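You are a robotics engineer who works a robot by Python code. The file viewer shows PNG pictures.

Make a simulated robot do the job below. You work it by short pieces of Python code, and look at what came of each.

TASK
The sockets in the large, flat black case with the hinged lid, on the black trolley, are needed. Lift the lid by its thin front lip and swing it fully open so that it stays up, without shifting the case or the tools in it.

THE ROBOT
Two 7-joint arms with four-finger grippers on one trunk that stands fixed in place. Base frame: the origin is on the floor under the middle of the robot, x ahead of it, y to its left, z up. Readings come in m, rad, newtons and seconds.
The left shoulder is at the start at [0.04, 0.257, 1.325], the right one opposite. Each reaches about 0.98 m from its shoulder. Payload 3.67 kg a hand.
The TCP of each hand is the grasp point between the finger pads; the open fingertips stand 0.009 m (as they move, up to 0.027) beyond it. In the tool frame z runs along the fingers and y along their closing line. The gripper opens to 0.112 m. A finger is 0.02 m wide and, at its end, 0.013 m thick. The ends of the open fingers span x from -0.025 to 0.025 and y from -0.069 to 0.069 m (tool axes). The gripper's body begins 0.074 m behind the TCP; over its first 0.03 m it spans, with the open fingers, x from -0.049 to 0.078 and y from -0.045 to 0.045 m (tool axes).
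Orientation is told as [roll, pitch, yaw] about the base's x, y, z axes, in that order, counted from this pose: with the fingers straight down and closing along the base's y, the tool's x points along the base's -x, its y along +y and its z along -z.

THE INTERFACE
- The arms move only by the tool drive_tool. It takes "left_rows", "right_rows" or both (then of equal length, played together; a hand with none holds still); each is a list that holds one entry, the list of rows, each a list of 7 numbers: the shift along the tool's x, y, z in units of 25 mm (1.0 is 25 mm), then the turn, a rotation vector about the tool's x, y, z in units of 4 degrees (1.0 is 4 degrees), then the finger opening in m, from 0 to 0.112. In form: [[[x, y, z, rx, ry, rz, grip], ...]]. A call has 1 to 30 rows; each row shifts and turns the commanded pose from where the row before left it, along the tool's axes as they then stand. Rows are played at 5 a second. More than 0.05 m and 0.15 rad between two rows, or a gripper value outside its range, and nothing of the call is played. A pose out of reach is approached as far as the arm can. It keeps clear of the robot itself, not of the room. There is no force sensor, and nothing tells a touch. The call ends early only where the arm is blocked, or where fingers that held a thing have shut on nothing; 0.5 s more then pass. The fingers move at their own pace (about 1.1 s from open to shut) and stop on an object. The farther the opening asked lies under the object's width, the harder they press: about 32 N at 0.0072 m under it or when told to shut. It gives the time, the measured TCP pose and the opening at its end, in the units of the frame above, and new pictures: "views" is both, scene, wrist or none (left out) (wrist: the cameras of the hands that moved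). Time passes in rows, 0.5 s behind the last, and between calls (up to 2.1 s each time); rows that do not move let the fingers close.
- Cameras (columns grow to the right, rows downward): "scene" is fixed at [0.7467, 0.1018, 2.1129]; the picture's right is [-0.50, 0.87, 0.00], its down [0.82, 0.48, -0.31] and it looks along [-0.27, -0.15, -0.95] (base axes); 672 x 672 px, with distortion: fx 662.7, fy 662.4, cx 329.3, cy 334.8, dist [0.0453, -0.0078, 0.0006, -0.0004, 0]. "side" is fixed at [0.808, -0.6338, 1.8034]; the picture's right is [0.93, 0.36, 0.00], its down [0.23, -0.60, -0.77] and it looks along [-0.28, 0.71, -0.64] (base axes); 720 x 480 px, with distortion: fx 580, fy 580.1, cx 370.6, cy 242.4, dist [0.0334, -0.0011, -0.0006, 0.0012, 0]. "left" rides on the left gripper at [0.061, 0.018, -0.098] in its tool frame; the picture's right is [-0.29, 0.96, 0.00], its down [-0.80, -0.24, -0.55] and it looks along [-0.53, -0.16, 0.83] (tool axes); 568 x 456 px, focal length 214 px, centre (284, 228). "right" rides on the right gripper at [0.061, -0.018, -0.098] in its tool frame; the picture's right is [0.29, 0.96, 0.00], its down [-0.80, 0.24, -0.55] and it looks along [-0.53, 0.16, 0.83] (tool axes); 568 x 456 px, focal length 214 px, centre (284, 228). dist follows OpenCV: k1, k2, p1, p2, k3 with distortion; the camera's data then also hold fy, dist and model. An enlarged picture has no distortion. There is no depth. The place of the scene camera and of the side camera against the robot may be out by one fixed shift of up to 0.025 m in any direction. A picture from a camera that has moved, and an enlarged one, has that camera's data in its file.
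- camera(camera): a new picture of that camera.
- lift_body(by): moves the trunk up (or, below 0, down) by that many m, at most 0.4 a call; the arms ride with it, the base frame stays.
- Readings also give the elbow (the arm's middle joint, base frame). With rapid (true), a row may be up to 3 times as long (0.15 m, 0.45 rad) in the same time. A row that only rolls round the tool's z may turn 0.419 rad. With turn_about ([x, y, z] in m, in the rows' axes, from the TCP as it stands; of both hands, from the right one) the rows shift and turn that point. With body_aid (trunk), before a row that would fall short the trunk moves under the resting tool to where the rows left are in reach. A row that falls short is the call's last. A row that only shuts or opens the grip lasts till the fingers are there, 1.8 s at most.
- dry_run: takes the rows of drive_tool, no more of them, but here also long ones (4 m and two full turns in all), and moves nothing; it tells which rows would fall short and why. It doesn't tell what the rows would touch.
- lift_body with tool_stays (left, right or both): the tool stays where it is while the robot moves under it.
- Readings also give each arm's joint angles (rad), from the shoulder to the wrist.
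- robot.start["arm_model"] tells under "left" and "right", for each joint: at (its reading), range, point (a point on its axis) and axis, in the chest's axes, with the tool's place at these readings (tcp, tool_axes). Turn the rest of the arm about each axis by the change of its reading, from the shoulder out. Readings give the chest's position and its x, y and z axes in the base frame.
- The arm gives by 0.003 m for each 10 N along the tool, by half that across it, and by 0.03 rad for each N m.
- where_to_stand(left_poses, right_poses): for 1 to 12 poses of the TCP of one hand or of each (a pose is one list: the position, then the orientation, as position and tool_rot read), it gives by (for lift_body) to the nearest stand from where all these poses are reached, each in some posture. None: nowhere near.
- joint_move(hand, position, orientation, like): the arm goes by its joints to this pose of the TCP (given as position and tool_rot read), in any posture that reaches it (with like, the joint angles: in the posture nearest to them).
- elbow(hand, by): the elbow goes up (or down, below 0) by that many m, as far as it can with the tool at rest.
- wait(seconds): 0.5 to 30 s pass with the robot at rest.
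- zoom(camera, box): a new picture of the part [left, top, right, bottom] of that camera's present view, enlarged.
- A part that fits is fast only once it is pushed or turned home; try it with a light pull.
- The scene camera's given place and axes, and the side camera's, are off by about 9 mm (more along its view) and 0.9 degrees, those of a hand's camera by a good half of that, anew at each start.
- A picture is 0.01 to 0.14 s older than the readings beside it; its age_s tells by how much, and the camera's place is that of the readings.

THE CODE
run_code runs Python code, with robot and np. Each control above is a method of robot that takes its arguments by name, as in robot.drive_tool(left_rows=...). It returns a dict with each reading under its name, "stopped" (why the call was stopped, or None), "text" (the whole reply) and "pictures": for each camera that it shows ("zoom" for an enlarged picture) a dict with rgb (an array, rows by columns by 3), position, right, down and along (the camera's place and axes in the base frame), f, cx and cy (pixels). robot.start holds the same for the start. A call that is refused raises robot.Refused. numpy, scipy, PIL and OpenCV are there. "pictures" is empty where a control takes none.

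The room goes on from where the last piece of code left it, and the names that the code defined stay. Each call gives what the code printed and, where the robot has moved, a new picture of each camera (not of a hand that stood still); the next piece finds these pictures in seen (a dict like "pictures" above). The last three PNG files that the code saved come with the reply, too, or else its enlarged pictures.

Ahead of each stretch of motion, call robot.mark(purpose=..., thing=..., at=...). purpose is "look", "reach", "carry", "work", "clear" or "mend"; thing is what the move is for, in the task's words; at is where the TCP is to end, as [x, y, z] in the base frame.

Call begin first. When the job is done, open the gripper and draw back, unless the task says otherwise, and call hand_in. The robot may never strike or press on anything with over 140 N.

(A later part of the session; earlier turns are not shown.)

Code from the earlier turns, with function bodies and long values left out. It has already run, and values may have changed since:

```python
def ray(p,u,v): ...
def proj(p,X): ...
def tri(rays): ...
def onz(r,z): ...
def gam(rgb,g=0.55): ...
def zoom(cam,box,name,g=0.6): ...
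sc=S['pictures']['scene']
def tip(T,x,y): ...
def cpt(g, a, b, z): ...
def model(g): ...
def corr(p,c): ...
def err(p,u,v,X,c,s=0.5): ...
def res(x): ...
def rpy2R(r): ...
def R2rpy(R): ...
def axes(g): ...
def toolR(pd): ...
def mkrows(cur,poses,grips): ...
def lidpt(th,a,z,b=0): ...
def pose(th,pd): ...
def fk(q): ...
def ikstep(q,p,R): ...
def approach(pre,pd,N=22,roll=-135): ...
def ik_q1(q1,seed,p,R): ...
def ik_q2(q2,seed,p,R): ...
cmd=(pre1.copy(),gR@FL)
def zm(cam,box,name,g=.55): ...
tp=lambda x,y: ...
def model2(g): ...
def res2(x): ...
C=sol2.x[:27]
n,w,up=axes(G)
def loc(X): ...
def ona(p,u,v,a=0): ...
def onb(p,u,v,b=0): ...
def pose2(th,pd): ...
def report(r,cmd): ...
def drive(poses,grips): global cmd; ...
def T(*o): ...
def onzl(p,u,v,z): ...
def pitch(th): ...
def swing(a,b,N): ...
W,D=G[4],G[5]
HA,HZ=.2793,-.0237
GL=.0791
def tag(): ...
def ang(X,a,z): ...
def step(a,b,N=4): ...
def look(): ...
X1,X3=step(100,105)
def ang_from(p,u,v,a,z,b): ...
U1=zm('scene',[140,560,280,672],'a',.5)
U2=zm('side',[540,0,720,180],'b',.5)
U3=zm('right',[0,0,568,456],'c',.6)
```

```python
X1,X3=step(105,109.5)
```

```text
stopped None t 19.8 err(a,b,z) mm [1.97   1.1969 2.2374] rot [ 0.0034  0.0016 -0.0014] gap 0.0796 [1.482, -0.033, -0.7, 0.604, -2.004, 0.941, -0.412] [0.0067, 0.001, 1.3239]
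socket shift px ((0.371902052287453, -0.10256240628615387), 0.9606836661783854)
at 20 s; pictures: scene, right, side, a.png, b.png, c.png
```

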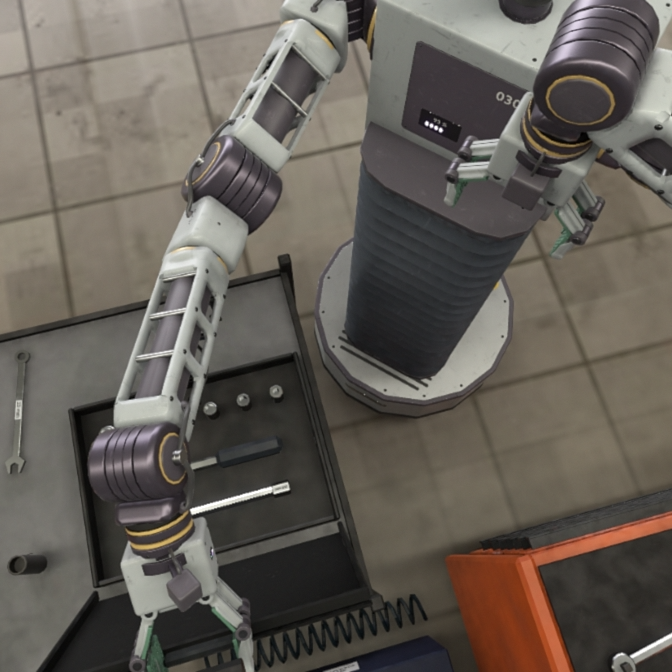

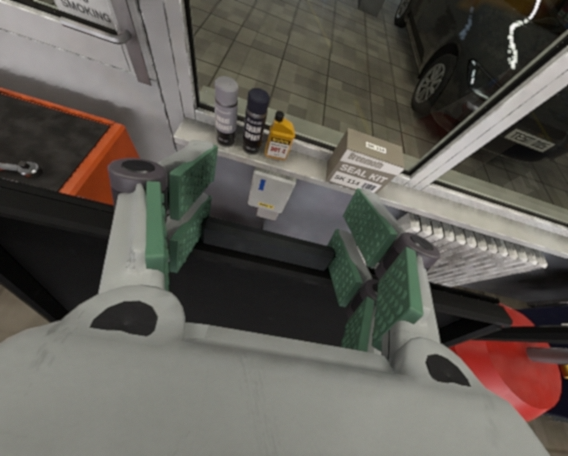

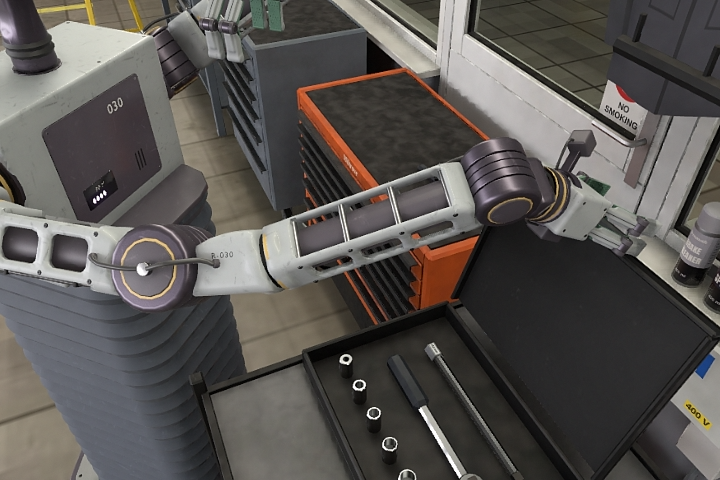

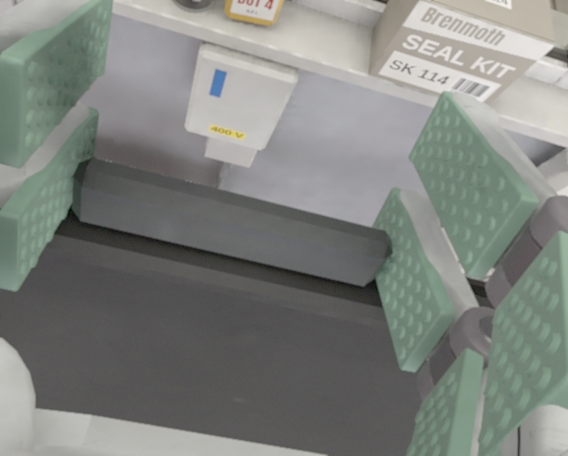

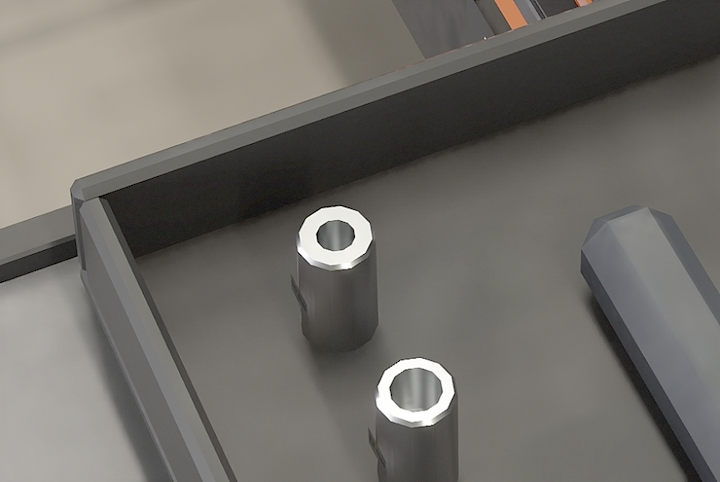

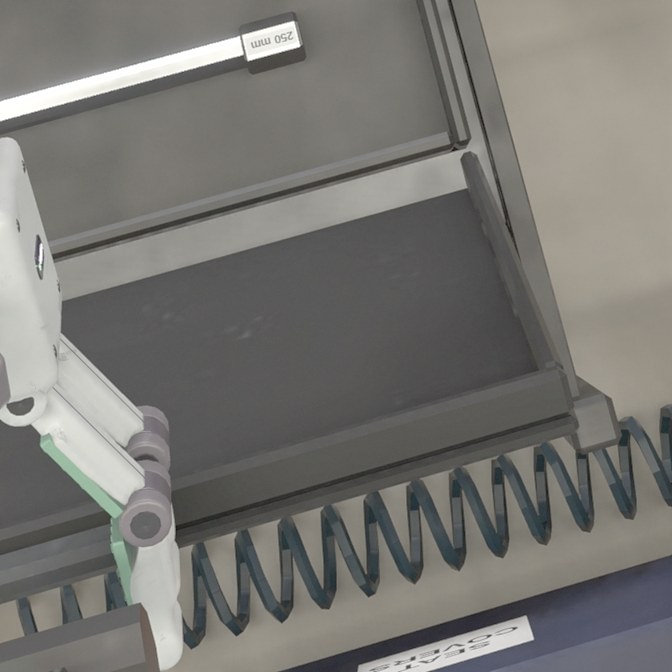

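```python
p0,Rr=cmd;c1=p0-.10*Rr[:,2];pe=p0-.24*n+.07*up
N=10;ps=[(p0,Rr)]*2
for i in range(1,N+1):
    s=(1-np.cos(np.pi*i/N))/2;ps.append(((1-s)**2*p0+2*s*(1-s)*c1+s*s*pe,Rr))
gr=[.09,.1]+[.112]*N
d=robot.dry_run(right_rows=mkrows(cmd,ps,gr))['text'];print(d)
if 'every row' in d:
    robot.mark(purpose='clear',thing="the case's hinged lid",at=[float(v) for v in pe])
    r=drive(ps,gr);X1,X3=look()
```

```text
every row is in reach
stopped None t 22.9 err(a,b,z) mm [ 0.4217 -0.1151 -0.5626] rot [-0.0021 -0.0014  0.0006] gap 0.1114 [1.173, 0.527, -0.524, 1.625, -1.955, 1.309, -0.051] [0.0059, 0.0003, 1.3249]
socket shift px ((0.3514035327524567, -0.10558385226136124), 0.9569000042724609)
at 23 s; pictures: scene, right, side, a.png, b.png, c.png
```

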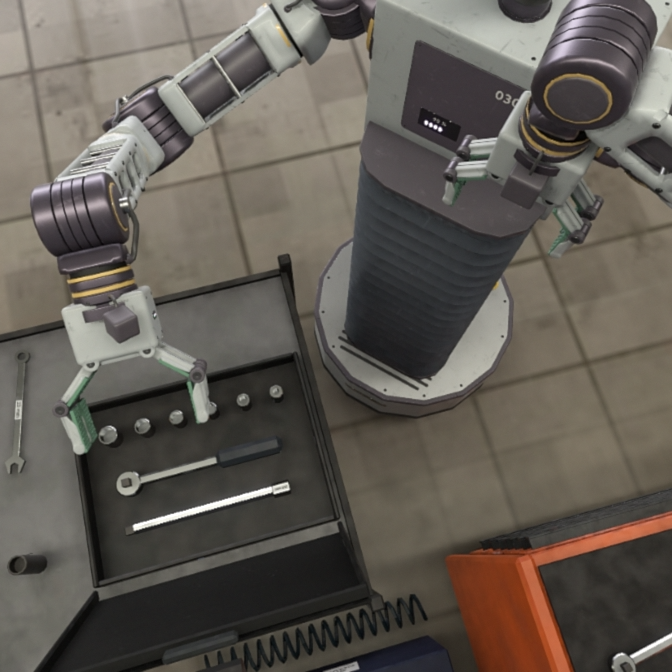

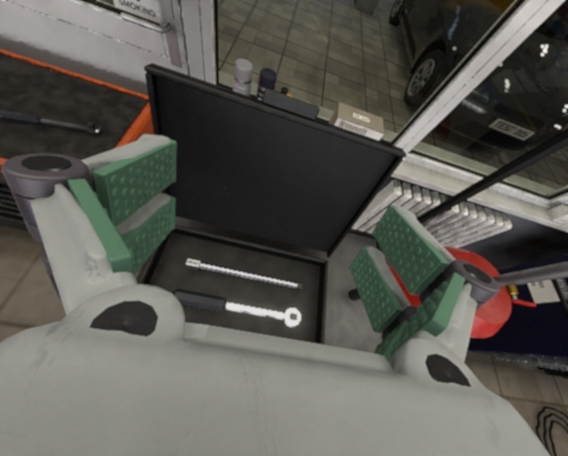

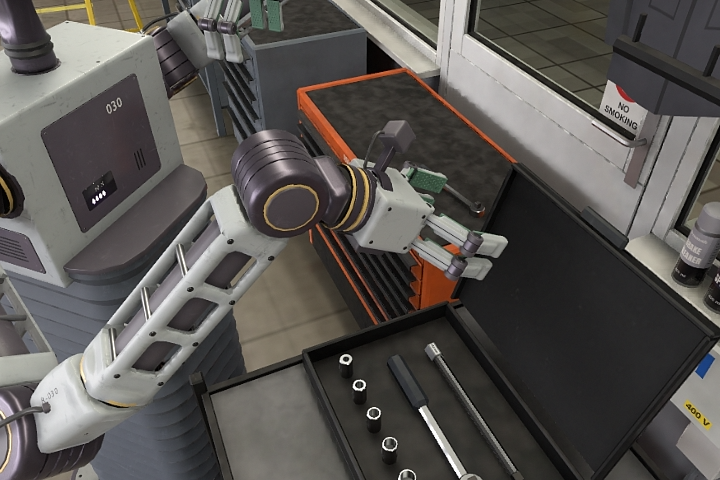

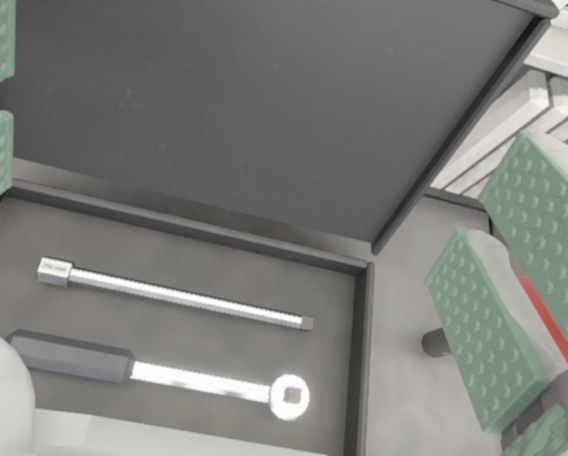

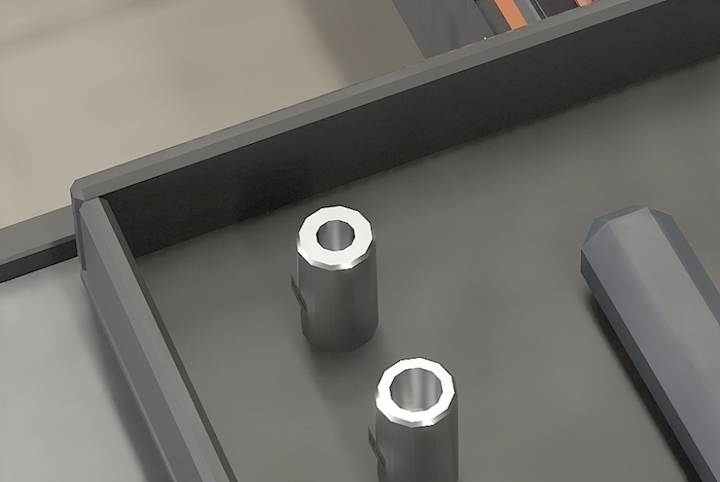

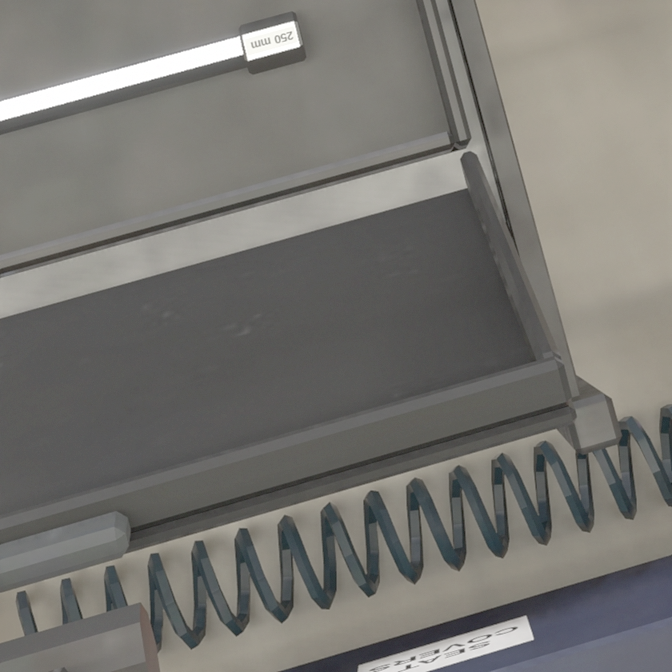

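Request:
hand_in()

```text
Handed in.
```

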